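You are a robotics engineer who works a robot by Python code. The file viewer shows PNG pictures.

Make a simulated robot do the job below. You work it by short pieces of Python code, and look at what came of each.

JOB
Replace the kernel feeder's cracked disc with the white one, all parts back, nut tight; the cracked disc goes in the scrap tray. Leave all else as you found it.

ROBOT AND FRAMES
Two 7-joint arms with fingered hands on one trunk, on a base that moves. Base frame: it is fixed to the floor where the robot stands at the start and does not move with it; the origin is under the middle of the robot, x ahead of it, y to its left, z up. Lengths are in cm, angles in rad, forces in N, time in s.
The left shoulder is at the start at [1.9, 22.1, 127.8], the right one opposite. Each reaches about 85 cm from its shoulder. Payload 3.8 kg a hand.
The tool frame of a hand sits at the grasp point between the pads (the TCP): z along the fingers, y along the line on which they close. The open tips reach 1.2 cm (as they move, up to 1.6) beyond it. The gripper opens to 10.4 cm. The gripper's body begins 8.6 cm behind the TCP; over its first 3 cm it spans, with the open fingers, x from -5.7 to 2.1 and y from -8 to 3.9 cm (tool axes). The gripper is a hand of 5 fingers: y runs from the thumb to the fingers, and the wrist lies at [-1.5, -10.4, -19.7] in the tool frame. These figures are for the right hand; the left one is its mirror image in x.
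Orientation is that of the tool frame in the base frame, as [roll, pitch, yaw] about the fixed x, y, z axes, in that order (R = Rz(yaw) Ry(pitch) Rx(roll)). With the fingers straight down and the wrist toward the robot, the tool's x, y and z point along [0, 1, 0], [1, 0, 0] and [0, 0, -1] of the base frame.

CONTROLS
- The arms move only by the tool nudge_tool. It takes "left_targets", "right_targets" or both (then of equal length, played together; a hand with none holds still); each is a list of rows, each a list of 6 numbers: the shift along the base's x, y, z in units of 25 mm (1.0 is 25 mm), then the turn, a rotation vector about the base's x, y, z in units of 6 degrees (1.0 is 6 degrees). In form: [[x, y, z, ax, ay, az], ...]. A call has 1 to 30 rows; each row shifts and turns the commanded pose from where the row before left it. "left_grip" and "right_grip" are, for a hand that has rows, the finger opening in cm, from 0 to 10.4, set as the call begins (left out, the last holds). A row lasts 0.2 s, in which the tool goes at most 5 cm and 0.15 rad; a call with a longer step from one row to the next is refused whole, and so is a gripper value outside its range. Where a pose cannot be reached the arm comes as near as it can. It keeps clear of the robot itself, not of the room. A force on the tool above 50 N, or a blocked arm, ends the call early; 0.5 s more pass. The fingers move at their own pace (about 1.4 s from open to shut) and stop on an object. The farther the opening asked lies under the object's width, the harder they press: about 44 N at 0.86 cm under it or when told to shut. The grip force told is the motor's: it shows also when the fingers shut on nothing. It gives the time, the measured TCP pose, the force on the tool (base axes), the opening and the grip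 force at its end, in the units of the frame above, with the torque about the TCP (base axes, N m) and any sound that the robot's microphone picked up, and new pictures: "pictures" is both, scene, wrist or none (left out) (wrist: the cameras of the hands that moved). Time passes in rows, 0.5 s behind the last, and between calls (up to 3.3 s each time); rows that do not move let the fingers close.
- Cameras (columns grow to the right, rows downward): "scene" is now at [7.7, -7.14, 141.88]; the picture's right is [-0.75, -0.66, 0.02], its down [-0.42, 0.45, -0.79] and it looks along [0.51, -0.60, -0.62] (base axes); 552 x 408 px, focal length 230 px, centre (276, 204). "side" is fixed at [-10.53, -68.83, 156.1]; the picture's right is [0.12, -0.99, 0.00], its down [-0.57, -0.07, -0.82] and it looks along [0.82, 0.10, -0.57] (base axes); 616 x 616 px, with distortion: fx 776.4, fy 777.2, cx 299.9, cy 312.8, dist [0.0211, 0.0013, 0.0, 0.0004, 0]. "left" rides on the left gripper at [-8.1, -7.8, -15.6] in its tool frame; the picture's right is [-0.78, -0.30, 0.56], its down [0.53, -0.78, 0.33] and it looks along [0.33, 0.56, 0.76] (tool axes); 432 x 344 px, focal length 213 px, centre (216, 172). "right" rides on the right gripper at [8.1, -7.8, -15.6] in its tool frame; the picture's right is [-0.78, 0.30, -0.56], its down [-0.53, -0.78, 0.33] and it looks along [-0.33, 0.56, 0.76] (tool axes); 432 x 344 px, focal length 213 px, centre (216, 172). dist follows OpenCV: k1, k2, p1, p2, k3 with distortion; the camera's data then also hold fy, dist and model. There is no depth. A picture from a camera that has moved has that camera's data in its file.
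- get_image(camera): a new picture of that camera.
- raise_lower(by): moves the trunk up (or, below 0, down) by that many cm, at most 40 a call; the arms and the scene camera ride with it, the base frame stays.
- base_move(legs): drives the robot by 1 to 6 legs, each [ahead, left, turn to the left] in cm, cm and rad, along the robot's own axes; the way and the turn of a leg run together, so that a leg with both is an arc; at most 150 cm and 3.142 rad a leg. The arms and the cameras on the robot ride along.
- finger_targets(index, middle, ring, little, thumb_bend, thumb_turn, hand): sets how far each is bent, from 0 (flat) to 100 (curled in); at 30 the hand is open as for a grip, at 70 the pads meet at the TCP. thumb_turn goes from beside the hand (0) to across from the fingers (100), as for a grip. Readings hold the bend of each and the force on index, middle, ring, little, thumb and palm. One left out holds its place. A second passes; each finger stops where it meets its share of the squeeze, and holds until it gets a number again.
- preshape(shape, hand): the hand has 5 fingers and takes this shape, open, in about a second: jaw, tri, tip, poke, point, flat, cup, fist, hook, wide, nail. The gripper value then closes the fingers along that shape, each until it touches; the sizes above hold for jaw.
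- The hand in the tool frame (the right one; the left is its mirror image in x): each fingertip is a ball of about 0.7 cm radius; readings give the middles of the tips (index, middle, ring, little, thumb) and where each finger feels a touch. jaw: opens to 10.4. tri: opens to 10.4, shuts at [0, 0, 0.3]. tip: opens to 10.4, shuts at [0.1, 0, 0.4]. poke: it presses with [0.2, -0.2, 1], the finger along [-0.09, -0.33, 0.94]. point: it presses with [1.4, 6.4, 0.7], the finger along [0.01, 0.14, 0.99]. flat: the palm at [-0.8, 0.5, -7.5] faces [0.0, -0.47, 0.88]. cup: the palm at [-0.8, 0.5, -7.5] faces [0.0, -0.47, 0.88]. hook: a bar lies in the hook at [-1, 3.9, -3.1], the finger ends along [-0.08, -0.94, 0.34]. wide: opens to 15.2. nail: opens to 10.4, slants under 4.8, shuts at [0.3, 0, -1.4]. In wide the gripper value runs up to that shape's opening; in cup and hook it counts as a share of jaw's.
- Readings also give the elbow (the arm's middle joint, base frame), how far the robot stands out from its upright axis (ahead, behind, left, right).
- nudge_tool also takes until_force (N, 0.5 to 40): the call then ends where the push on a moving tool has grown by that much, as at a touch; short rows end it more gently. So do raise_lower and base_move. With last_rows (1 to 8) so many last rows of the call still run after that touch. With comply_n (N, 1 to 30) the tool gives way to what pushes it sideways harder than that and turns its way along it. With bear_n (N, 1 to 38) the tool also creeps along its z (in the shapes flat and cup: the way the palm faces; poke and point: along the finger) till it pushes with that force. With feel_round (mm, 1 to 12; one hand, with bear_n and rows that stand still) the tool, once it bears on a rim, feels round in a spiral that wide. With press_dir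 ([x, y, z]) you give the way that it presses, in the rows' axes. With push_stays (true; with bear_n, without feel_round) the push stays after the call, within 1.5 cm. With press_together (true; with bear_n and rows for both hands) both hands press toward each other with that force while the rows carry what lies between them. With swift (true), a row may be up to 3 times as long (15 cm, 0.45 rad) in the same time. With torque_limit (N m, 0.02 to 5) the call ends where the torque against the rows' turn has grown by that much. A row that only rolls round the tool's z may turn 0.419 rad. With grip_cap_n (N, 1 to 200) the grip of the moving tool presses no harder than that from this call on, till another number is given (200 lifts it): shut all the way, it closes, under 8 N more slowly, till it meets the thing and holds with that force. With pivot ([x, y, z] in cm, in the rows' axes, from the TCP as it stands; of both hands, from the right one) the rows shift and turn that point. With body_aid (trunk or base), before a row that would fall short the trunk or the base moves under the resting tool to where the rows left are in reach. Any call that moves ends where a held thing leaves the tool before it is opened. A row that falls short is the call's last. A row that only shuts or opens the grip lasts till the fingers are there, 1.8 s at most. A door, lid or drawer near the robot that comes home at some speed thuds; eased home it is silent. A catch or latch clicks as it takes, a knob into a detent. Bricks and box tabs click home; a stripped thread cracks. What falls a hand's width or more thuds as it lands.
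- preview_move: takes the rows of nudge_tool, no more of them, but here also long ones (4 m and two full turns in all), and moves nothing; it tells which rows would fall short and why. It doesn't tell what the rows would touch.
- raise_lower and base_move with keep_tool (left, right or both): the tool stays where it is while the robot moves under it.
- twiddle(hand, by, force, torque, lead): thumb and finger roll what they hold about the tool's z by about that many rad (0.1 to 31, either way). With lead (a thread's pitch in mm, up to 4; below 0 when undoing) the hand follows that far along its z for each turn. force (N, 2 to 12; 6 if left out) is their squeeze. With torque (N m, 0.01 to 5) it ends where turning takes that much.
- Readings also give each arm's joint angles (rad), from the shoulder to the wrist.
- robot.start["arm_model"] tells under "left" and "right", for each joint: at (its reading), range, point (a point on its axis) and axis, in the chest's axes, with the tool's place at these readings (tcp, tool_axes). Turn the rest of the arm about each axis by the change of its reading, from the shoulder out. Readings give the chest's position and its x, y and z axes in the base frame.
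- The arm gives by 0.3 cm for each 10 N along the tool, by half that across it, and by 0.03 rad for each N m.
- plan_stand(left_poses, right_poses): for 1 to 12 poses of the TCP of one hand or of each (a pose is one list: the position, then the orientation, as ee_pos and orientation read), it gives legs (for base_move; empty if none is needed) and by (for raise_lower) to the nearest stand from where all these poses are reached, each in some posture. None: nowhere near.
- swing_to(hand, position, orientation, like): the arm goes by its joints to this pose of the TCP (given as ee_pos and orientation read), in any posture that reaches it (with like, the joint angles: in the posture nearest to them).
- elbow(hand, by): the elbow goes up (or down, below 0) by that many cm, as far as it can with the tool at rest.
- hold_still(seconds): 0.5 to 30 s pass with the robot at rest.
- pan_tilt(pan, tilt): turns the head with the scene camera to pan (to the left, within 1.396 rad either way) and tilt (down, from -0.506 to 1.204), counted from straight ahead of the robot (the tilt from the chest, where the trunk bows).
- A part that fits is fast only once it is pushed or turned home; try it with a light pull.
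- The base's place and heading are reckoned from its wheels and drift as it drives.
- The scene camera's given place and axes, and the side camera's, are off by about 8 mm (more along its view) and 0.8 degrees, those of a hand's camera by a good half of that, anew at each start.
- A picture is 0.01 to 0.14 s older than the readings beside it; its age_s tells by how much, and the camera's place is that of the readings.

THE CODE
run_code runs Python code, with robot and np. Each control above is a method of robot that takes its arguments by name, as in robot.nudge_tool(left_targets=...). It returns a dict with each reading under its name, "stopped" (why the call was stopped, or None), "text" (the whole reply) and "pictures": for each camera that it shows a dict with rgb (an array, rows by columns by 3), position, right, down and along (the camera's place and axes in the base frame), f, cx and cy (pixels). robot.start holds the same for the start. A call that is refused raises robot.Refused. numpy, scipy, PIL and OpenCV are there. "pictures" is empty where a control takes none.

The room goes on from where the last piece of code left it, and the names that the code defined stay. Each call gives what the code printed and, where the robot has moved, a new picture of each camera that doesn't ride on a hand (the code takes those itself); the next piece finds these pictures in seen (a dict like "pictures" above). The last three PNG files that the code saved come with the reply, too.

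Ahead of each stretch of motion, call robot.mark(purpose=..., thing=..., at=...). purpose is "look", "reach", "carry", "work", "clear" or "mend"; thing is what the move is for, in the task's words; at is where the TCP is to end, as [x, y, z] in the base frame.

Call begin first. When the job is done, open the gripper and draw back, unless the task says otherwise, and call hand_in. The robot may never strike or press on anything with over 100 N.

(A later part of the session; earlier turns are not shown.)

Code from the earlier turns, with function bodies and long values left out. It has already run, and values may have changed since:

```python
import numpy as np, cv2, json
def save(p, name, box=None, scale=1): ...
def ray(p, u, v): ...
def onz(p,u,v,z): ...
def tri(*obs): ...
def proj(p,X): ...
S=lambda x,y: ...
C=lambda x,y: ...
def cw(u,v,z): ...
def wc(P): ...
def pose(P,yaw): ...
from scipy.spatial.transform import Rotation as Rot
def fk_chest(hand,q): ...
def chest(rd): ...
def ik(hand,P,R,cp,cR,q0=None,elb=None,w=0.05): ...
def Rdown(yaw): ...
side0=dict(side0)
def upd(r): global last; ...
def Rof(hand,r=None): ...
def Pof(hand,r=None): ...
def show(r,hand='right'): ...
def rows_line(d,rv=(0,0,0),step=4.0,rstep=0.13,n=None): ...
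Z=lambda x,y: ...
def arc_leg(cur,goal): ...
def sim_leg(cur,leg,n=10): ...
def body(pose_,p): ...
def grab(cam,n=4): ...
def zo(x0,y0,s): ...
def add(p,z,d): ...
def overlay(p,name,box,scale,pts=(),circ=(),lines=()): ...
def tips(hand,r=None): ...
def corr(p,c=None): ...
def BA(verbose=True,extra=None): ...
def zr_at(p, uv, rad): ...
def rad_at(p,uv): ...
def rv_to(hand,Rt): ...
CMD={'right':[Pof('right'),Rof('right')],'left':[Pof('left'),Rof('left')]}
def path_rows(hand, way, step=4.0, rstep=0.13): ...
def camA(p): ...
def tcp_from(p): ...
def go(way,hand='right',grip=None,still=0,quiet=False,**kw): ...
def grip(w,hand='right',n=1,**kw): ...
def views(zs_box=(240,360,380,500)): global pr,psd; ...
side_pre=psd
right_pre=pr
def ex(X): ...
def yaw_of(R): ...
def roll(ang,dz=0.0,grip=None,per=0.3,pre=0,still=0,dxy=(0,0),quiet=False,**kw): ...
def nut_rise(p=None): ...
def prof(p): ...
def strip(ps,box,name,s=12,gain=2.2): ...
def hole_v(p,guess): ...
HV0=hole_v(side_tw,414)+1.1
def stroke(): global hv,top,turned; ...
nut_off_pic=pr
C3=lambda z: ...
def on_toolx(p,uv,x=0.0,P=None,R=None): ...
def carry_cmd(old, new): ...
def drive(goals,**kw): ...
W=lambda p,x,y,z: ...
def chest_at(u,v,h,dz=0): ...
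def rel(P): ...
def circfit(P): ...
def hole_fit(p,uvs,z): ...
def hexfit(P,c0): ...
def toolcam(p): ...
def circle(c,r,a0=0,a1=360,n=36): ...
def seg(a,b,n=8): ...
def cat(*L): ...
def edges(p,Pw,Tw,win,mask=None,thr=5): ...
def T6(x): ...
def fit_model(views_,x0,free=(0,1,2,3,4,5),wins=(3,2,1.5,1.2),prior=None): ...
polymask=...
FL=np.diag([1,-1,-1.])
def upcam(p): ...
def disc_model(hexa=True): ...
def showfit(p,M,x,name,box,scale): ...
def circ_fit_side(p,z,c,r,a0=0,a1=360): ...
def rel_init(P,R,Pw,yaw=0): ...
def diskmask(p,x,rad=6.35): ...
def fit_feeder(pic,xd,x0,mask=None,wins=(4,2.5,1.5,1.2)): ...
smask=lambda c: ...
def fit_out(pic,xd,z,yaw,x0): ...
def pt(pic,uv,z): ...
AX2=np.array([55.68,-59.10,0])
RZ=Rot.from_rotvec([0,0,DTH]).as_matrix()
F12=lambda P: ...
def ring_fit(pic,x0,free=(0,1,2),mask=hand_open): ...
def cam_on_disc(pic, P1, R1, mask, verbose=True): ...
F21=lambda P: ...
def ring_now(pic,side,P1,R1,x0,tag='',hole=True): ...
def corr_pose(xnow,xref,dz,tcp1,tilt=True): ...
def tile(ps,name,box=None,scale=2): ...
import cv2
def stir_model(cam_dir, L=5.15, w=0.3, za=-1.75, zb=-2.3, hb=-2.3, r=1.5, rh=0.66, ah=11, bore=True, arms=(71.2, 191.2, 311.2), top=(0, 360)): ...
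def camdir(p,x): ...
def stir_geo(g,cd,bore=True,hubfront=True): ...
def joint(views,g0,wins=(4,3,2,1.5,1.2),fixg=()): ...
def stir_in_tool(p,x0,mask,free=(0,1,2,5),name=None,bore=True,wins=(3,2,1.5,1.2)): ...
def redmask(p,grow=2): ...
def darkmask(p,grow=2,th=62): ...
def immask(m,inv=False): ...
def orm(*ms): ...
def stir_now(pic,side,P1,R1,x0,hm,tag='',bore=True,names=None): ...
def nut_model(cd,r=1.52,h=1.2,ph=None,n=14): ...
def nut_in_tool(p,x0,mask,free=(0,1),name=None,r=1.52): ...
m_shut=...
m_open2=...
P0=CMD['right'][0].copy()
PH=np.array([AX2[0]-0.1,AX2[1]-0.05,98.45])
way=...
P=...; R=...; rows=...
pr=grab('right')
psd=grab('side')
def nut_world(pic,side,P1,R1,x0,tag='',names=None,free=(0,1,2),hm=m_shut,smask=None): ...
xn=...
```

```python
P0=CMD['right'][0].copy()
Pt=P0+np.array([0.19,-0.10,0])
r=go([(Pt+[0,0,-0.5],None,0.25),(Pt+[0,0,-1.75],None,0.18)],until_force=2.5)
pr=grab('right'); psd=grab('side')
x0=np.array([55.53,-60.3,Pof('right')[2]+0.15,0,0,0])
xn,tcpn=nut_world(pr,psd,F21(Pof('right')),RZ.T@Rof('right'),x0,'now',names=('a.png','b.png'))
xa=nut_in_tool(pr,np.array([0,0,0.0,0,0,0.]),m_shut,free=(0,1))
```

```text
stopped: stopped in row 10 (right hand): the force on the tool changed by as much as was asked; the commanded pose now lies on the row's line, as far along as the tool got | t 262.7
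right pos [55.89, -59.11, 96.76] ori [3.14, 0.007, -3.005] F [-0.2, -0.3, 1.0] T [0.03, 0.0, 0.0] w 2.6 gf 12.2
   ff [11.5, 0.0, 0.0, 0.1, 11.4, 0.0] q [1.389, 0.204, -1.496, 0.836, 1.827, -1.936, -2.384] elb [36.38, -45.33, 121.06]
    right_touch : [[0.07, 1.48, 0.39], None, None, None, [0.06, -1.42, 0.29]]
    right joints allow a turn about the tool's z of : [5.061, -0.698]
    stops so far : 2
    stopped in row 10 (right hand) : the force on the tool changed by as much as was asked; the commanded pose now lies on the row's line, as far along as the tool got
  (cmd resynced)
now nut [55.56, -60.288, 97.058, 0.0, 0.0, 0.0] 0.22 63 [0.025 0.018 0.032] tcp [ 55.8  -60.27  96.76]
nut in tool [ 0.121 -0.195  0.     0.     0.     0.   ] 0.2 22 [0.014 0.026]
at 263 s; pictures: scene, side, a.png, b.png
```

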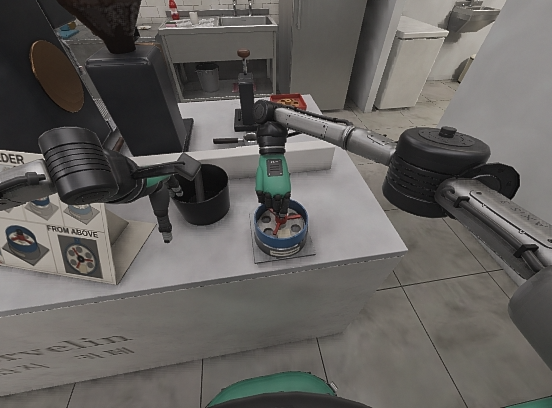

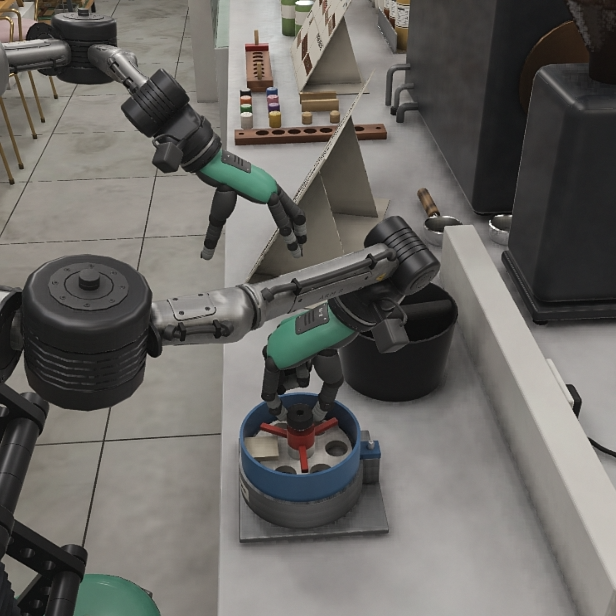

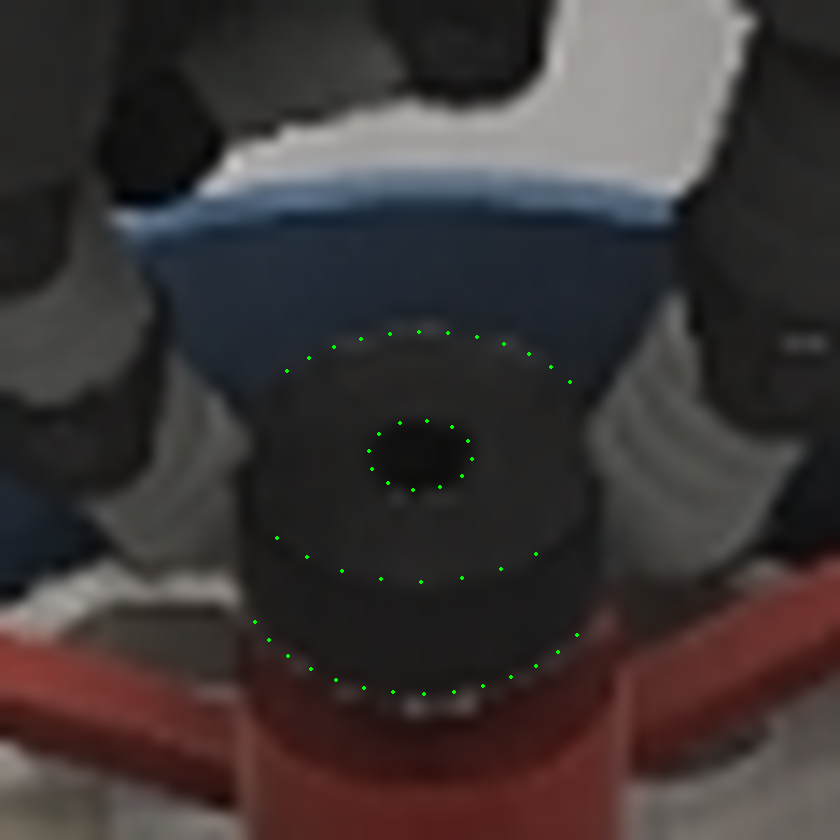

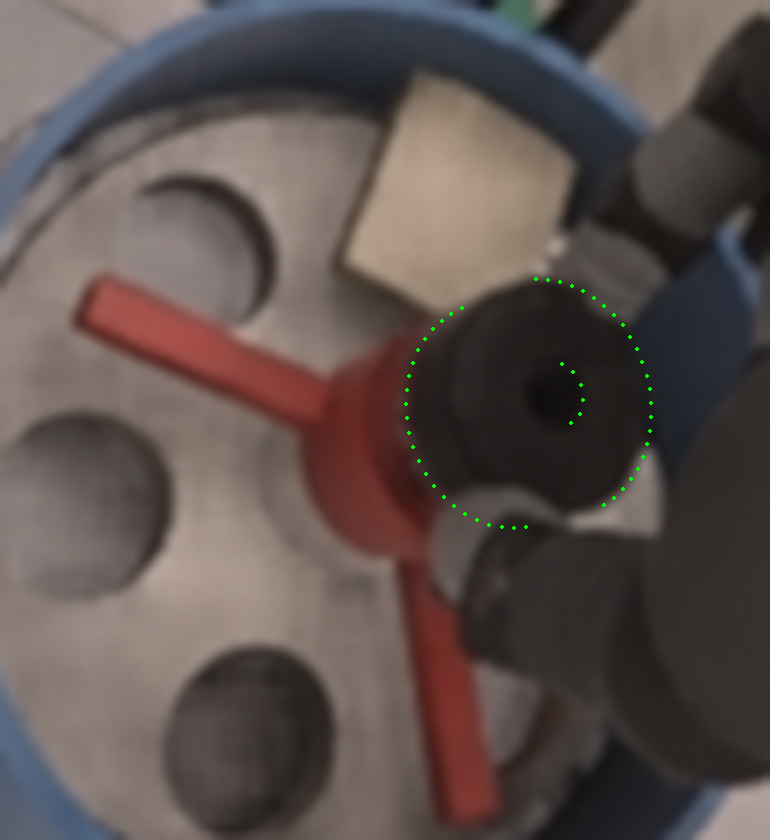

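```python
robot.mark(purpose="work",thing="screw the nut onto the shaft",at=[float(AX2[0]),float(AX2[1]),96.5])
hv0=hole_v(psd,412.5); print('hole row before',hv0,HV0)
n=15; ang=-3.665
rows=[[0,0,0,0,0,ang/n/np.radians(6)]]*n
r=upd(robot.nudge_tool(right_targets=rows,bear_n=2.5,pivot=[-0.16,0.0,0.0],torque_limit=0.2)); show(r)
CMD['right']=[Pof('right'),Rof('right')]
pr=grab('right'); psd=grab('side')
x0=np.array([55.55,-60.3,97.0,0,0,0])
xn,tcpn=nut_world(pr,psd,F21(Pof('right')),RZ.T@Rof('right'),x0,'now',names=('a.png','b.png'))
xa=nut_in_tool(pr,np.array([0,0,0.0,0,0,0.]),m_shut,free=(0,1))
print(hole_v(psd,413))
```

```text
hole row before 412.60660980810235 415.3176724137931
stopped: None | t 266.4
right pos [55.42, -59.19, 96.77] ori [3.138, -0.006, -0.389] F [-3.1, 1.7, 3.0] T [0.03, -0.01, 0.06] w 2.46 gf 11.5
   ff [11.1, 0.1, 0.0, 0.1, 11.5, 0.0] q [1.016, 0.532, -1.243, 1.874, 0.44, -1.829, 1.682] elb [25.82, -41.32, 113.08]
    right_touch : [[0.12, 1.5, 0.44], None, None, None, [0.02, -1.51, 0.29]]
    right joints allow a turn about the tool's z of : [1.396, -4.363]
    stops so far : 2
now nut [55.518, -60.31, 97.04, 0.0, 0.0, 0.0] 0.25 44 [0.013 0.025 0.018] tcp [ 55.39 -60.25  96.77]
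nut in tool [ 0.002 -0.114  0.     0.     0.     0.   ] 0.08 23 [0.012 0.024]
412.9446177847114
at 266 s; pictures: scene, side, a.png, b.png
```

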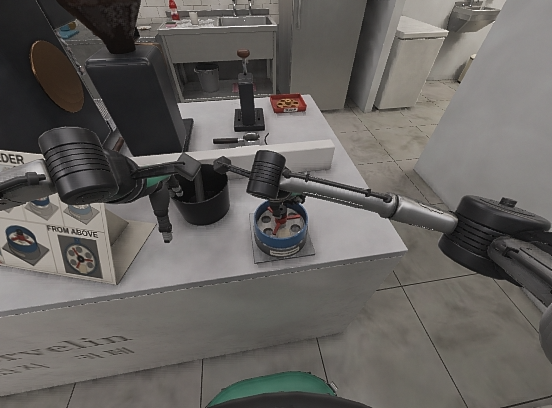

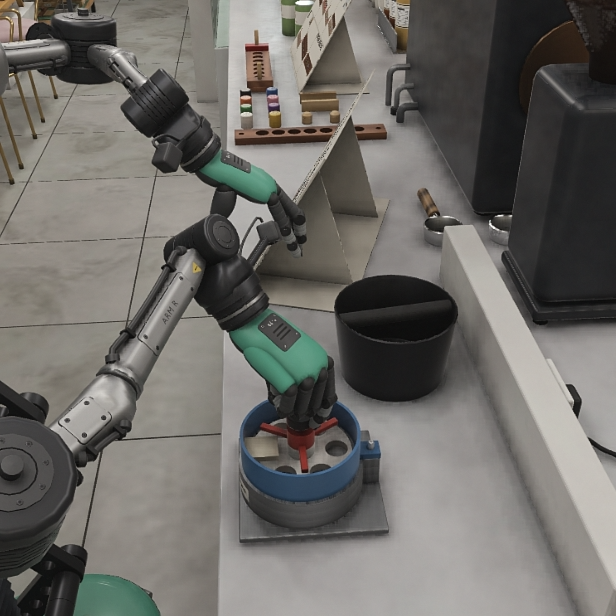

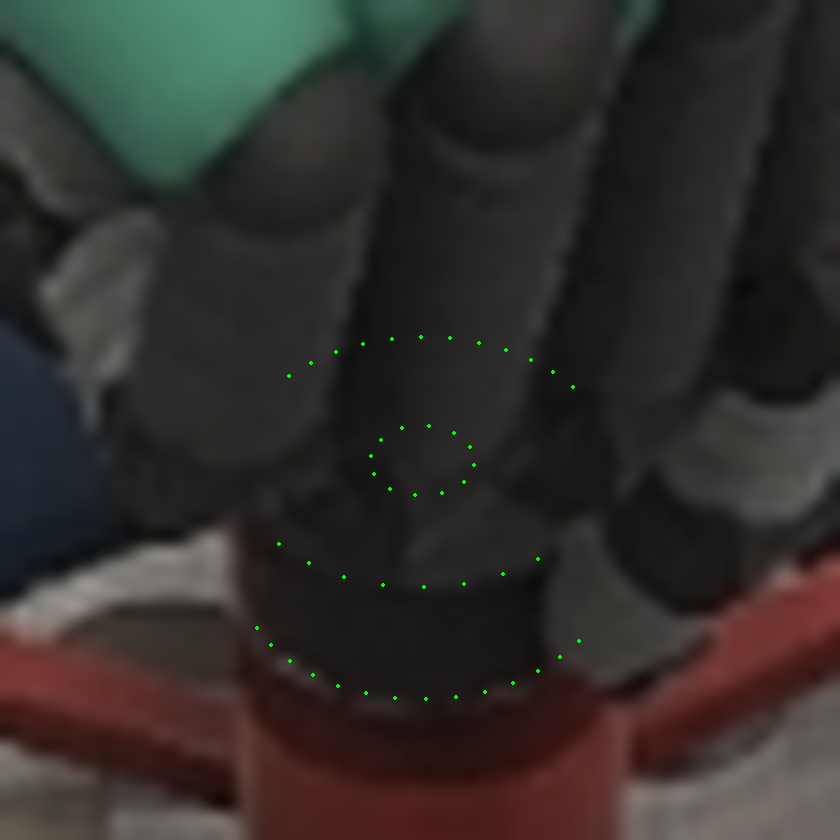

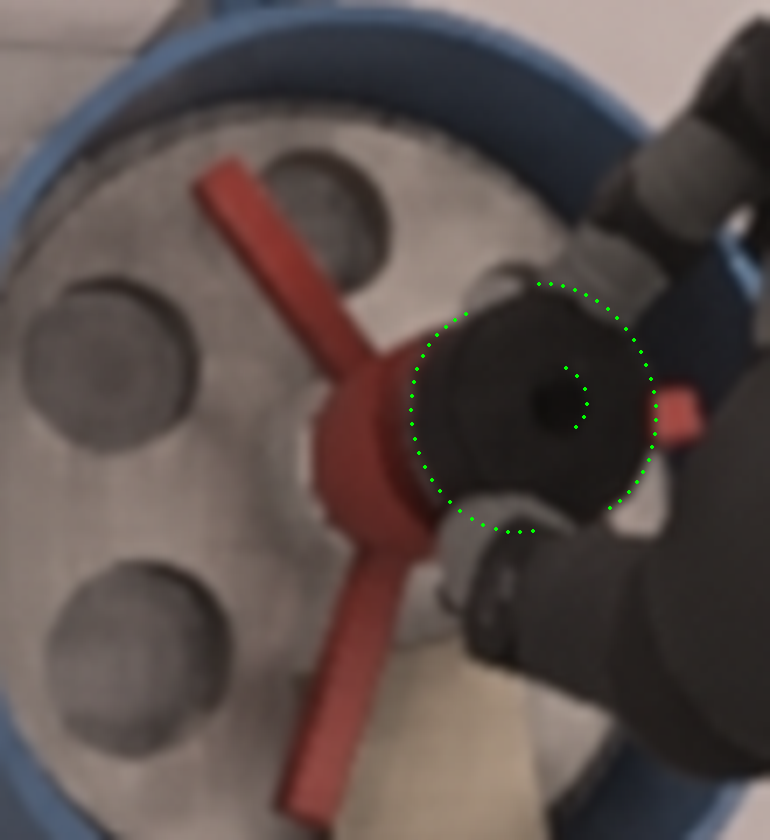

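```python
r=roll(3.665,dz=0.08,grip=4.0,per=0.34,pre=2,still=1,dxy=(0.17,0.02))
pr=grab('right'); psd=grab('side')
x0=np.array([55.55,-60.3,97.0,0,0,0])
xn,tcpn=nut_world(pr,psd,F21(Pof('right')),RZ.T@Rof('right'),x0,'now',names=('a.png','b.png'),hm=m_open2)
xa=nut_in_tool(pr,np.array([0,0,xn[2]-Pof('right')[2],0,0,0.]),m_open2,free=(0,1))
print('hole row',hole_v(psd,413),hv0,HV0)
```

```text
stopped: None | t 270.9
right pos [55.81, -59.08, 96.82] ori [3.141, 0.006, -3.006] F [0.5, -0.3, 0.6] T [0.0, -0.03, -0.01] w 4.06 gf 0.1
   ff [0.0, 0.0, 0.1, 0.0, 0.0, 0.0] q [1.37, 0.209, -1.445, 0.848, 1.787, -1.957, -2.37] elb [36.15, -45.34, 120.35]
    right joints allow a turn about the tool's z of : [5.061, -0.698]
    stops so far : 2
now nut [55.576, -60.278, 96.98, 0.0, 0.0, 0.0] 0.26 79 [0.022 0.02  0.035] tcp [ 55.68 -60.24  96.82]
nut in tool [0.091 0.001 0.16  0.    0.    0.   ] 0.31 42 [0.016 0.015]
hole row 412.97520661157023 412.60660980810235 415.3176724137931
at 271 s; pictures: scene, side, a.png, b.png
```

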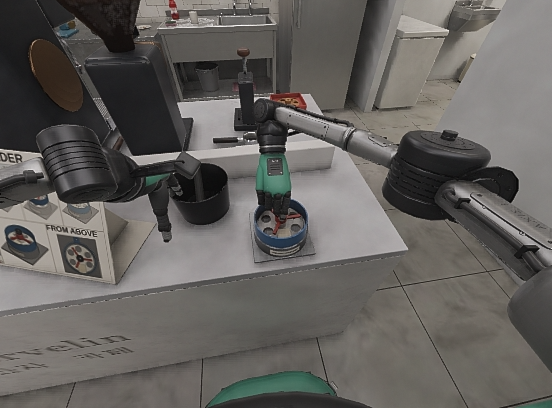

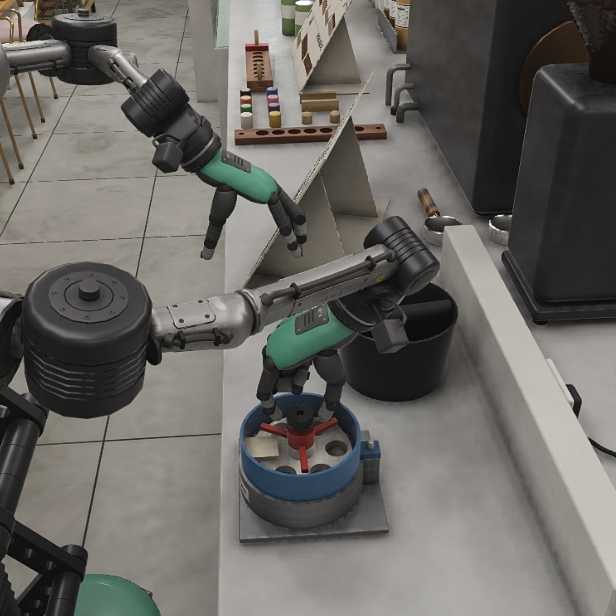

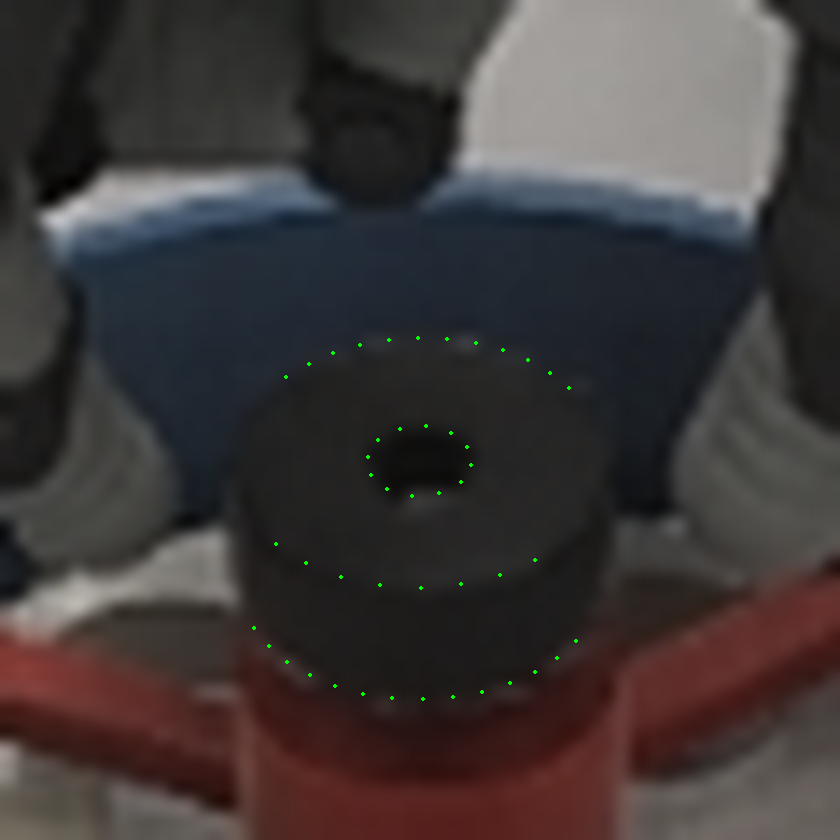

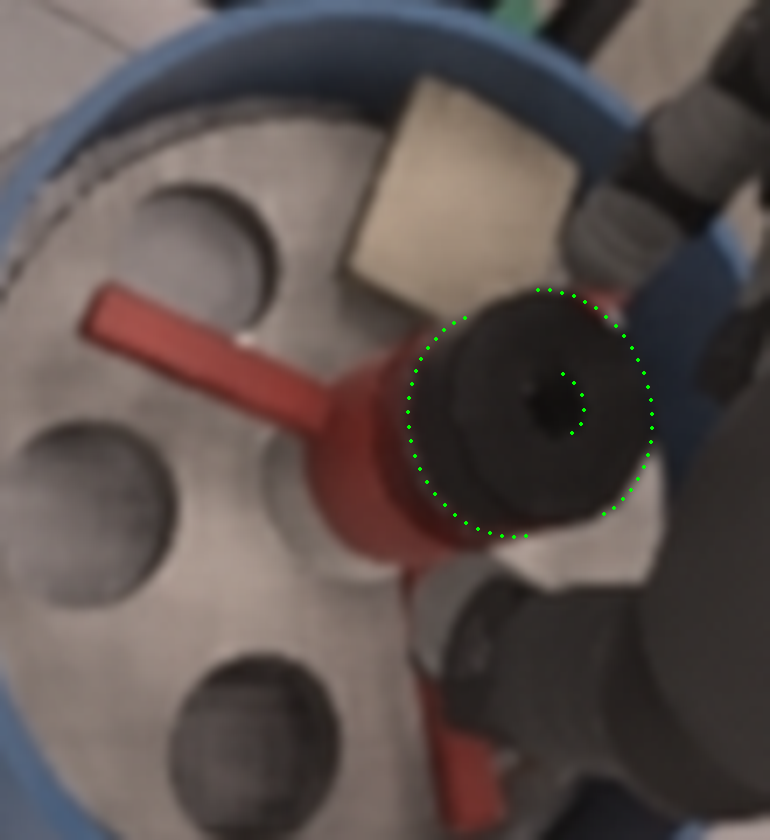

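```python
HL=[412.61,412.98]
def cw_stroke(cap=12,tl=0.2,n=12,bear=None,dxy=(-0.06,-0.03),dz=-0.075):
    grip(0,grip_cap_n=cap)
    kw=dict(torque_limit=tl)
    if bear: kw['bear_n']=bear; dz=0
    r=roll(-3.665,dz=dz,per=3.665/n+1e-6,dxy=dxy,**kw)
    if bear: CMD['right']=[Pof('right'),Rof('right')]
    return r
def back(ang=3.665,dxy=(0.06,0.03),dz=0.0):
    r=roll(ang,dz=dz,grip=4.0,per=0.34,pre=2,still=0,dxy=dxy,quiet=True)
    pr=grab('right'); psd=grab('side')
    h=hole_v(psd,HL[-1]+0.5); HL.append(round(h,2))
    z=96.70+(HV0-h)/6.68
    print('back: pos',r['right_ee_pos'],r['right_orientation'],'stopped',r['stopped'],'hole rows',HL)
    xa=nut_in_tool(pr,np.array([0,0,z-Pof('right')[2],0,0,0.]),m_open2,free=(0,1))
    return pr,psd
r=cw_stroke(bear=2.0)
if not r['stopped']:
    pr,psd=back(dz=0.05)
    if HL[-1]-HL[-2]>0.25:
        r=cw_stroke()
        if not r['stopped']: pr,psd=back()
save(psd,'a.png',(270,380,330,450),12)
```

```text
stopped: None | t 272.4
right pos [55.83, -59.08, 96.81] ori [3.139, 0.003, -3.008] F [-0.7, 0.4, 0.4] T [0.02, 0.01, 0.03] w 2.33 gf 12.0
   ff [11.4, 0.0, 0.0, 0.0, 10.8, 0.0] q [1.37, 0.209, -1.445, 0.848, 1.785, -1.957, -2.368] elb [36.15, -45.34, 120.35]
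    left_mean force : [-0.09, -0.06, -0.09]
    right_mean force : [-0.17, 0.27, 0.19]
    right_touch : [[-0.06, 1.51, 0.45], None, None, None, [0.11, -1.49, 0.38]]
    right joints allow a turn about the tool's z of : [5.061, -0.698]
    stops so far : 2
  tips [[-0.01, 1.97, 0.44], [-0.76, -0.26, -5.3], [-2.55, -0.72, -5.98], [-3.58, -0.75, -6.62], [-0.02, -2.02, 0.31]]
stopped: None | t 275.4
right pos [55.51, -59.18, 96.63] ori [3.138, 0.003, -0.389] F [-4.2, 2.3, 1.5] T [-0.01, 0.01, 0.05] w 2.42 gf 11.9
   ff [11.1, 0.1, 0.0, 0.1, 11.8, 0.1] q [0.976, 0.51, -1.192, 1.869, 0.398, -1.855, 1.641] elb [26.47, -41.14, 111.83]
    right_touch : [[-0.08, 1.45, 0.42], None, None, None, [-0.02, -1.51, 0.28]]
    right joints allow a turn about the tool's z of : [1.396, -4.363]
    stops so far : 2
back: pos [55.82, -58.97, 96.66] [-3.141, 0.005, -3.002] stopped None hole rows [412.61, 412.98, 413.53]
nut in tool [0.166 0.032 0.307 0.    0.    0.   ] 0.32 39 [0.016 0.015]
stopped: None | t 281.4
right pos [55.95, -58.99, 96.46] ori [3.137, 0.005, -3.005] F [1.7, 2.4, -1.0] T [0.03, -0.02, -0.05] w 2.49 gf 12.2
   ff [10.8, 0.1, 0.0, 0.0, 9.1, 0.1] q [1.368, 0.204, -1.454, 0.841, 1.792, -1.953, -2.375] elb [36.22, -45.34, 119.75]
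    left_mean force : [-0.14, 0.07, 0.24]
    right_mean force : [0.63, 0.89, 0.22]
    right_touch : [[0.16, 1.48, 0.36], None, None, None, [0.2, -1.52, 0.26]]
    right joints allow a turn about the tool's z of : [5.061, -0.698]
    stops so far : 2
  tips [[0.01, 1.95, 0.29], [-0.85, -0.38, -5.43], [-2.49, -0.67, -6.09], [-3.63, -0.82, -6.66], [-0.06, -2.11, 0.27]]
stopped: None | t 284.4
right pos [55.23, -59.09, 96.41] ori [3.137, 0.006, -0.386] F [-5.7, 1.9, 0.2] T [0.0, -0.01, 0.0] w 2.46 gf 12.1
   ff [10.9, 0.0, 0.0, 0.0, 11.6, 0.0] q [1.084, 0.545, -1.318, 1.873, 0.492, -1.815, 1.728] elb [25.81, -42.22, 114.48]
    right_touch : [[0.13, 1.43, 0.39], None, None, None, [0.08, -1.59, 0.23]]
    right joints allow a turn about the tool's z of : [1.396, -4.363]
    stops so far : 2
back: pos [55.66, -59.13, 96.5] [3.14, 0.007, -3.002] stopped None hole rows [412.61, 412.98, 413.53, 414.06]
nut in tool [0.081 0.074 0.388 0.    0.    0.   ] 0.33 41 [0.016 0.016]
at 289 s; pictures: scene, side, a.png
```

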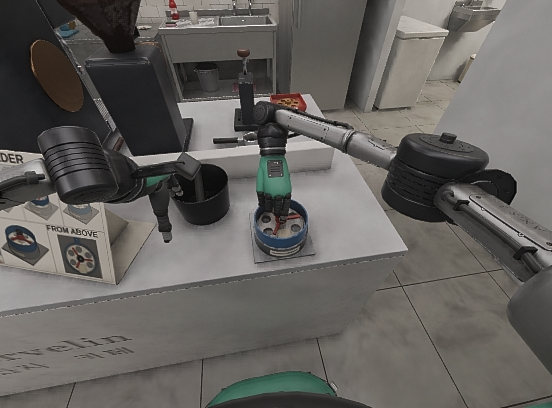

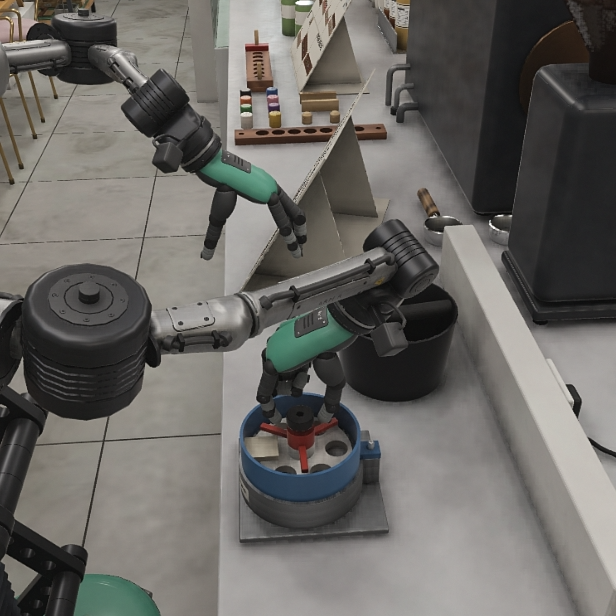

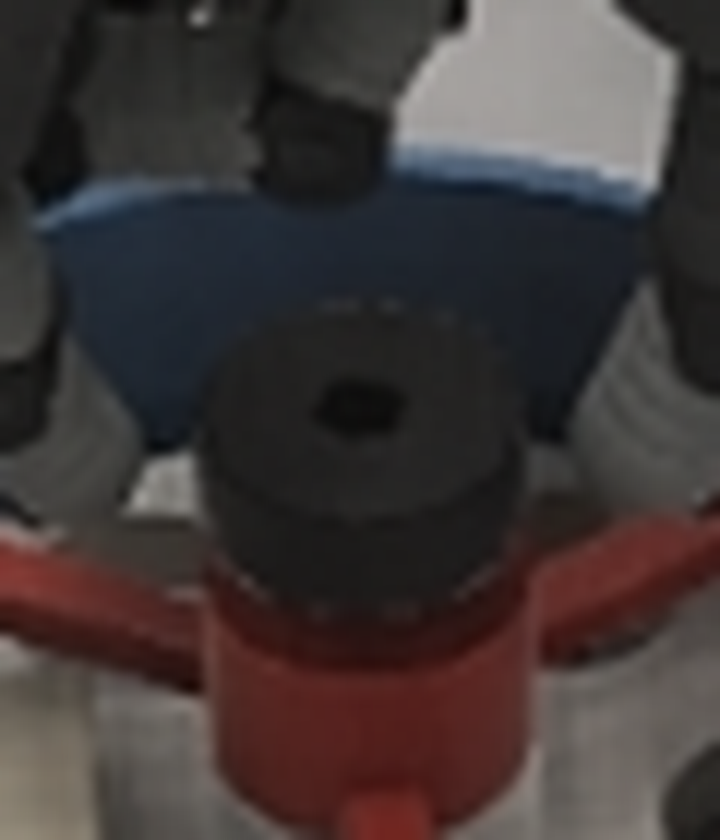

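```python
for k in range(2):
    r=cw_stroke(dxy=(-0.24,0.06),dz=-0.06)
    if r['stopped']: break
    pr,psd=back(dxy=(0.24,-0.08),dz=0.04)
save(grab('side'),'a.png',(270,380,330,450),12)
```

```text
stopped: None | t 290.4
right pos [55.84, -58.9, 96.51] ori [3.142, 0.005, -3.007] F [-0.2, 0.5, -0.4] T [-0.02, 0.0, -0.02] w 2.48 gf 11.6
   ff [12.4, 0.0, 0.0, 0.0, 11.0, 0.0] q [1.356, 0.208, -1.435, 0.846, 1.77, -1.955, -2.374] elb [36.4, -45.29, 120.48]
    left_mean force : [-0.1, 0.01, -0.16]
    right_mean force : [0.26, 0.47, -0.07]
    right_touch : [[0.13, 1.37, 0.43], None, None, None, [-0.1, -1.55, 0.35]]
    right joints allow a turn about the tool's z of : [5.061, -0.698]
    stops so far : 2
  tips [[-0.04, 1.79, 0.43], [-0.78, -0.38, -5.28], [-2.46, -0.65, -5.99], [-3.61, -0.7, -6.72], [-0.05, -2.1, 0.32]]
stopped: None | t 293.3
right pos [55.55, -59.04, 96.28] ori [3.138, -0.002, -0.39] F [-2.4, -1.5, 1.2] T [-0.01, 0.01, 0.01] w 2.37 gf 12.5
   ff [13.3, 0.1, 0.0, 0.0, 10.2, 0.0] q [1.105, 0.553, -1.346, 1.873, 0.511, -1.798, 1.751] elb [25.64, -42.28, 115.11]
    right_touch : [[0.05, 1.41, 0.3], None, None, None, [0.02, -1.52, 0.32]]
    right joints allow a turn about the tool's z of : [1.396, -4.363]
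    stops so far : 2
back: pos [55.91, -59.1, 96.46] [3.133, 0.006, -3.004] stopped None hole rows [412.61, 412.98, 413.53, 414.06, 414.44]
nut in tool [0.194 0.091 0.372 0.    0.    0.   ] 0.51 42 [0.015 0.019]
stopped: None | t 298.8
right pos [55.78, -59.2, 96.33] ori [3.134, 0.003, -3.004] F [0.3, -0.4, 0.0] T [0.04, 0.01, -0.01] w 2.79 gf 11.7
   ff [10.4, 0.0, 0.0, 0.1, 10.6, 0.0] q [1.365, 0.195, -1.463, 0.824, 1.791, -1.95, -2.386] elb [36.58, -45.18, 120.63]
    left_mean force : [-0.05, -0.1, -0.27]
    right_mean force : [-0.16, -0.07, 0.09]
    right_touch : [[0.01, 1.52, 0.27], None, None, None, [0.11, -1.51, 0.31]]
    right joints allow a turn about the tool's z of : [5.061, -0.698]
    stops so far : 2
  tips [[0.06, 1.98, 0.23], [-0.77, -0.45, -5.33], [-2.52, -0.72, -6.04], [-3.54, -0.71, -6.65], [-0.06, -1.99, 0.18]]
stopped: None | t 301.9
right pos [55.46, -59.01, 96.26] ori [3.139, 0.001, -0.389] F [-1.6, -0.8, 0.4] T [-0.05, 0.04, 0.0] w 2.7 gf 12.4
   ff [10.7, 0.0, 0.0, 0.0, 9.6, 0.0] q [1.138, 0.555, -1.386, 1.869, 0.538, -1.784, 1.777] elb [25.78, -42.63, 115.6]
    right_touch : [[-0.01, 1.66, 0.45], None, None, None, [0.1, -1.43, 0.21]]
    right joints allow a turn about the tool's z of : [1.396, -4.363]
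    stops so far : 2
back: pos [55.61, -59.11, 96.25] [3.139, 0.006, -3.0] stopped None hole rows [412.61, 412.98, 413.53, 414.06, 414.44, 414.59]
nut in tool [0.033 0.203 0.559 0.    0.    0.   ] 0.54 37 [0.018 0.019]
at 306 s; pictures: scene, side, a.png
```

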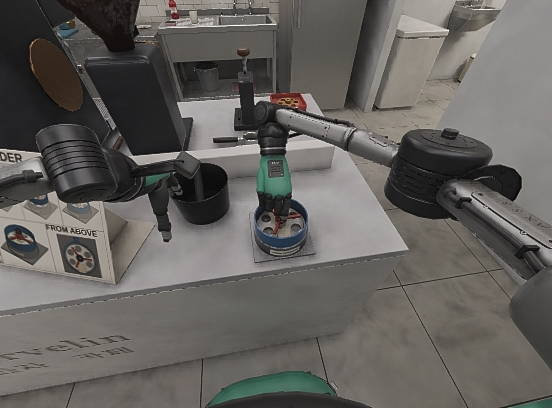

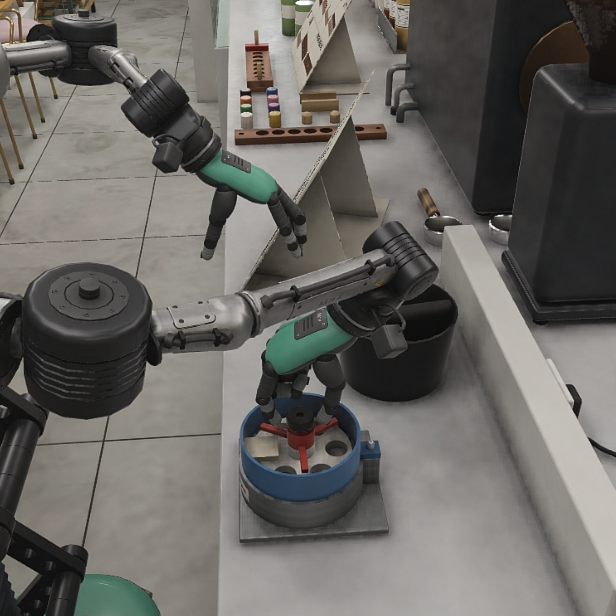

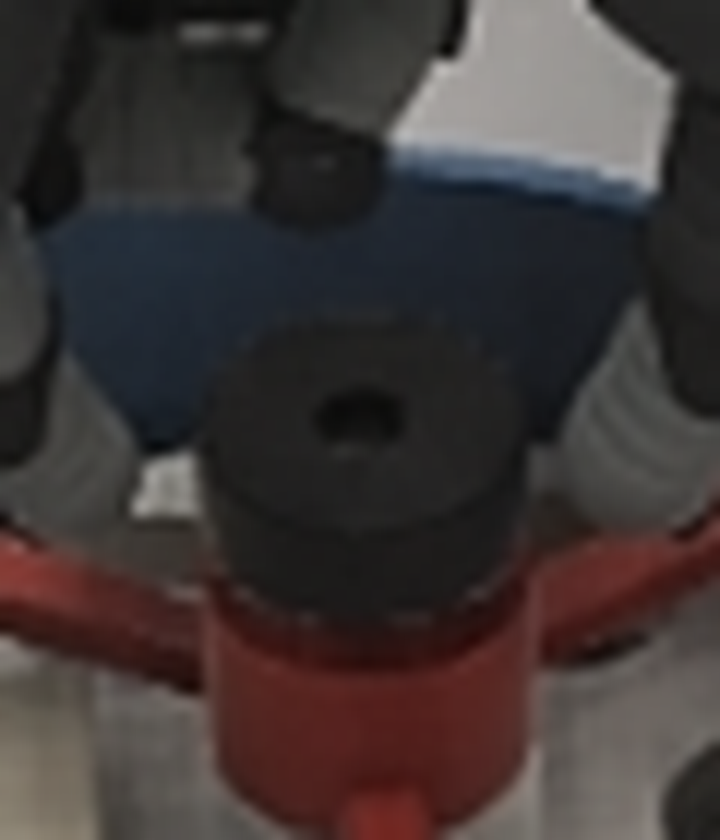

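```python
psd=grab('side',8)
def nut_z(side):
    sp=corr(side); Ms=cat(circle([0,0,-1.2],1.5,188-60,188+60,n=16),circle([0,0,0],1.5,8-55,8+55,n=14),circle([0,0,0],1.5,188-50,188+50,n=10))
    out=[]
    for M in (Ms,):
        x,m,n,sd=fit_model([(sp,M,None)],np.array([55.545,-60.305,96.75,0,0,0]),free=(2,),wins=(2,1.4,1.0))
        out.append((round(x[2],3),n))
    return out
print('start',nut_z(side0),'pre',nut_z(side_pre),'now',nut_z(psd))
def boost(p):
    q=dict(p); q['rgb']=np.clip(np.asarray(p['rgb']).astype(float)*2.6,0,255); return q
tile([boost(psd),boost(side0),boost(side_pre)],'a.png',(280,398,322,450),14)
```

```text
start [(np.float64(96.724), 40)] pre [(np.float64(96.701), 23)] now [(np.float64(96.715), 23)]
at 306 s; pictures: a.png
```

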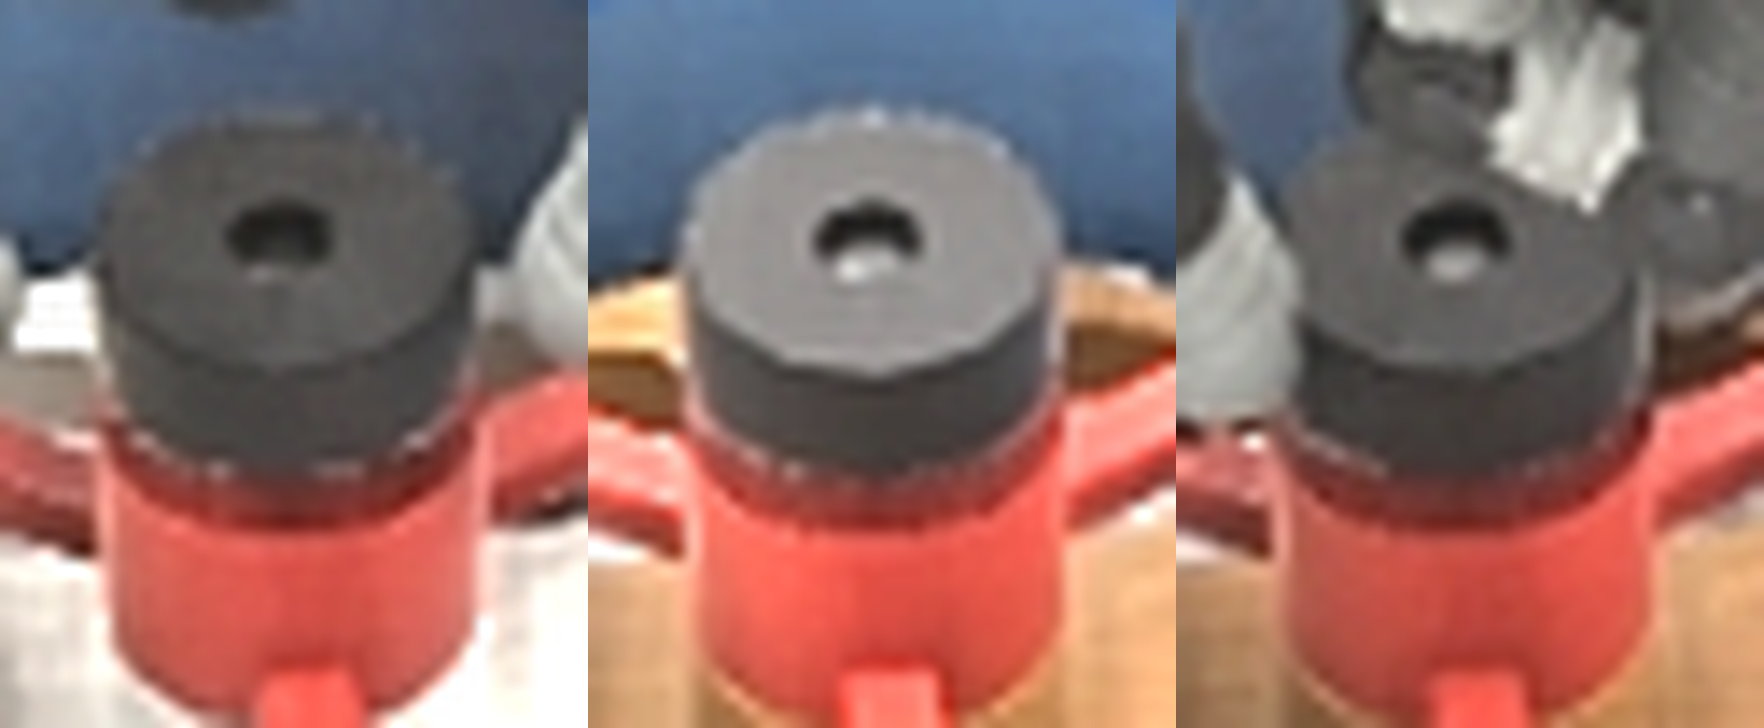

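```python
r=go([(CMD['right'][0]+np.array([0.05,-0.10,0.15]),None,0.2)],quiet=True)
r=grip(0,grip_cap_n=15)
yaw0=r['right_orientation'][2]%(2*np.pi)
r=roll(-3.665,dz=-0.04,per=0.13,dxy=(-0.2,0.05),torque_limit=0.15)
print('turned',yaw0-(r['right_orientation'][2]+1)%(2*np.pi)+1)
print(r['text'])
pr=grab('right'); psd=grab('side',8)
tile([boost(psd),boost(side0)],'a.png',(280,398,322,450),14)
save(pr,'b.png',(130,150,250,270),7)
```

```text
meas-cmd [-0.04  0.18 -0.4 ] [-0.001 -0.     0.004]
stopped: None | t 308.6
right pos [55.59, -59.06, 96.34] ori [3.139, 0.003, -3.003] F [1.0, 1.2, -0.4] T [0.05, 0.0, 0.0] w 2.71 gf 6.6
   ff [6.6, 0.0, 0.1, 0.0, 5.4, 0.0] q [1.381, 0.209, -1.484, 0.843, 1.812, -1.939, -2.382] elb [35.98, -45.54, 120.36]
    left_mean force : [0.02, -0.32, 0.14]
    right_mean force : [0.14, 0.53, 0.13]
    right_touch : [[0.11, 1.62, 0.38], None, None, None, [0.09, -1.6, 0.27]]
    right joints allow a turn about the tool's z of : [5.061, -0.698]
    stops so far : 2
  tips [[0.01, 2.12, 0.47], [-0.84, -0.38, -5.26], [-2.48, -0.73, -5.99], [-3.58, -0.82, -6.61], [0.03, -2.06, 0.28]]
stopped: stopped in row 16 (right hand): the torque grew by the amount asked; the commanded pose is now the measured one | t 312.8
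right pos [55.51, -59.34, 96.23] ori [3.14, 0.005, 1.396] F [-0.3, -1.0, 0.3] T [-0.01, 0.0, 0.18] w 2.57 gf 15.5
   ff [12.3, 0.0, 0.0, 0.0, 12.7, 0.0] q [1.255, 0.862, -1.442, 1.733, 1.571, -0.862, -0.426] elb [17.68, -40.96, 120.18]
    right_touch : [[0.1, 1.52, 0.42], None, None, None, [-0.03, -1.53, 0.26]]
    right joints allow a turn about the tool's z of : [3.142, -2.618]
    stops so far : 2
    stopped in row 16 (right hand) : the torque grew by the amount asked; the commanded pose is now the measured one
turned 1.8841853071795862
clock: 312.8
left_ee_pos: [77.12, -49.85, 105.26]
left_orientation: [-3.142, 0.0, 0.206]
left_contact_force: [0.0, 0.8, -0.5]
left_wrist_torque: [0.01, 0.02, -0.02]
left_grip_width: 10.38
left_grasp_force: 0.0
left_shape: jaw
left_bend: [30.0, 30.0, 30.0, 30.0, 30.0, 97.0]
left_finger forces: [0.1, 0.0, 0.0, 0.0, 0.1, 0.1]
left_fingertips: [[-0.53, 5.77, 0.28], [1.1, 5.86, 0.46], [2.79, 5.99, -0.04], [4.28, 5.75, -1.93], [-0.02, -5.92, 0.24]]
left_joint angles: [1.353, 1.018, -1.381, 2.279, 0.838, -1.431, 1.269]
left_elbow: [102.9, -20.08, 122.74]
right_ee_pos: [55.51, -59.34, 96.23]
right_orientation: [3.14, 0.005, 1.396]
right_contact_force: [-0.3, -1.0, 0.3]
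right_wrist_torque: [-0.01, 0.0, 0.18]
right_grip_width: 2.57
right_grasp_force: 15.5
right_shape: tip
right_bend: [61.0, 100.0, 100.0, 100.0, 61.0, 100.0]
right_finger forces: [12.3, 0.0, 0.0, 0.0, 12.7, 0.0]
right_fingertips: [[0.06, 1.86, 0.37], [-0.73, -0.37, -5.92], [-2.61, -0.43, -6.6], [-3.71, -0.58, -7.1], [0.09, -1.92, 0.28]]
right_touch: [[0.1, 1.52, 0.42], -, -, -, [-0.03, -1.53, 0.26]]
right_joint angles: [1.255, 0.862, -1.442, 1.733, 1.571, -0.862, -0.426]
right_elbow: [17.68, -40.96, 120.18]
right joints allow a turn about the tool's z of: [3.142, -2.618]
trunk travel left (down, up): [-34.2, 11.4]
robot x, y, heading: [54.75, -10.31, -1.367]
stands out: [54.6, 35.6, 51.8, 49.4]
chest position: [54.39, -8.49, 127.05]
chest axes: [[0.2046, -0.9782, -0.0364], [0.9788, 0.2047, 0.0001], [0.0073, -0.0356, 0.9993]]
head pan, tilt: [-0.15, 0.799]
stops so far: 2
stopped in row 16 (right hand): the torque grew by the amount asked; the commanded pose is now the measured one
at 313 s; pictures: scene, side, a.png, b.png
```

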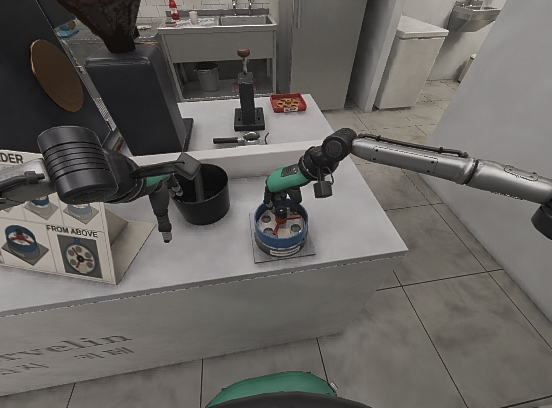

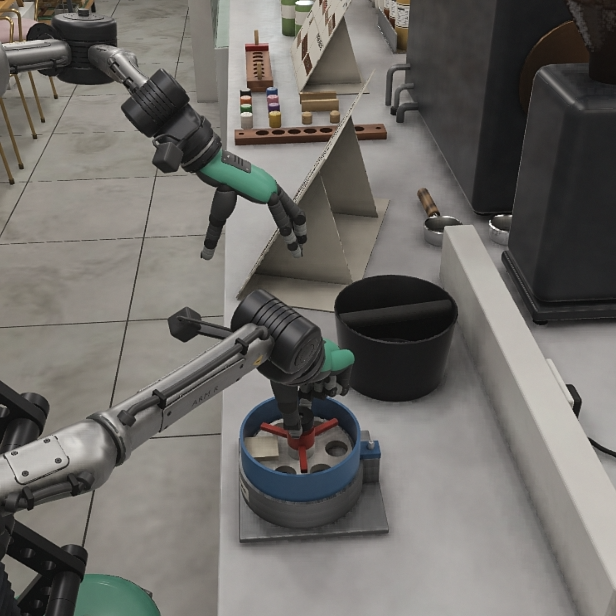

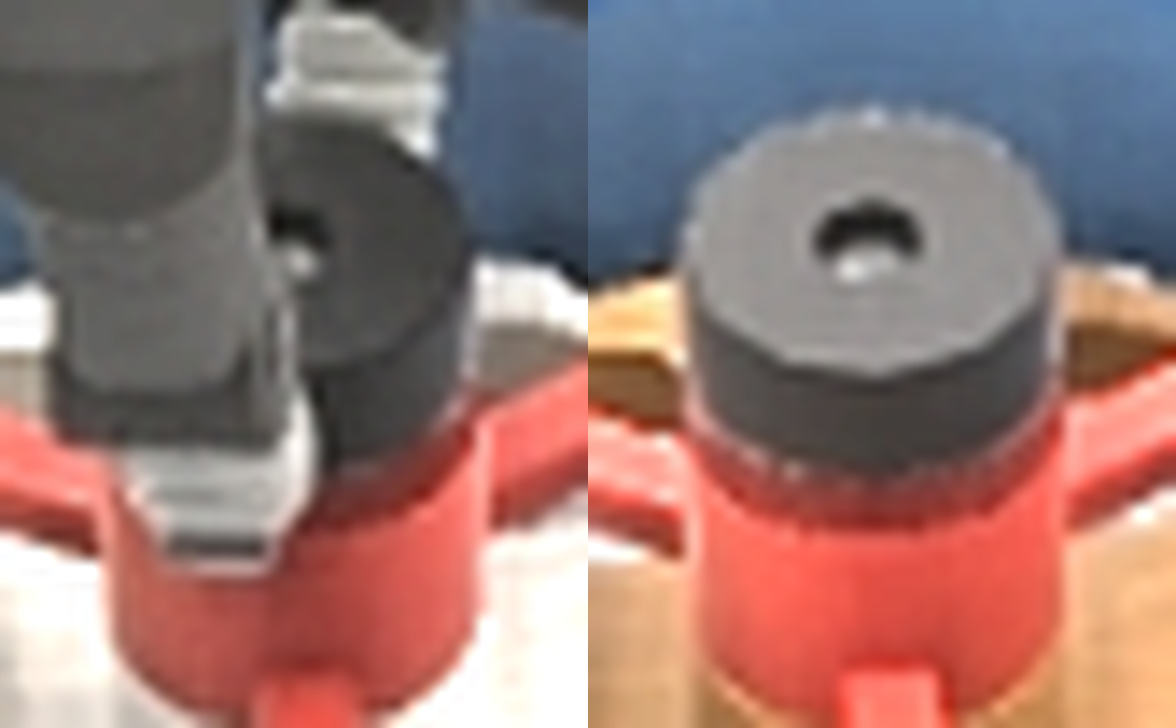

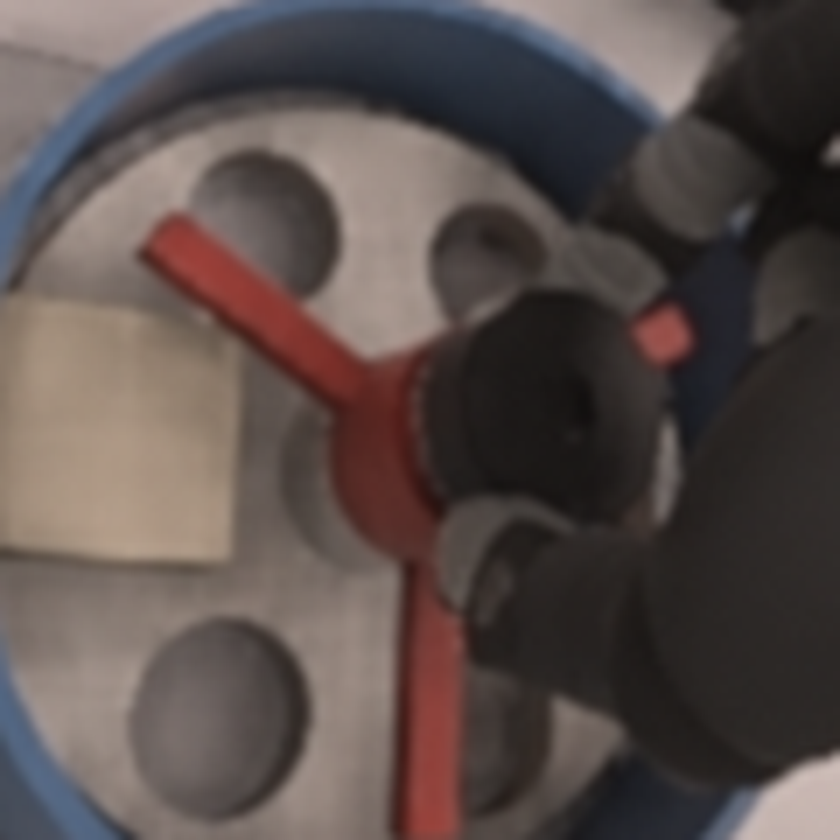

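```python
y0=r['right_orientation'][2]
pr0=pr
r=roll(-0.48,per=0.04,torque_limit=0.13,grip=0,grip_cap_n=20)
print('turned',y0-r['right_orientation'][2])
print([l for l in r['text'].split('\n') if 'sound' in l or 'hear' in l])
pr=grab('right',8); psd=grab('side',8)
tile([boost(pr0),boost(pr)],'b.png',(170,170,240,240),11)
```

```text
stopped: stopped in row 9 (right hand): the torque grew by the amount asked; the commanded pose is now the measured one | t 317.0
right pos [55.52, -59.29, 96.23] ori [3.139, 0.004, 1.064] F [-1.7, 0.0, -0.3] T [0.0, 0.01, 0.25] w 2.33 gf 20.6
   ff [18.2, 0.1, 0.0, 0.0, 18.9, 0.1] q [1.25, 0.901, -1.463, 1.866, 1.216, -0.827, 0.143] elb [16.82, -40.26, 120.21]
    right_touch : [[0.03, 1.52, 0.37], None, None, None, [-0.15, -1.54, 0.16]]
    right joints allow a turn about the tool's z of : [2.793, -2.967]
    stops so far : 2
    stopped in row 9 (right hand) : the torque grew by the amount asked; the commanded pose is now the measured one
turned 0.33199999999999985
[]
at 317 s; pictures: scene, side, b.png
```

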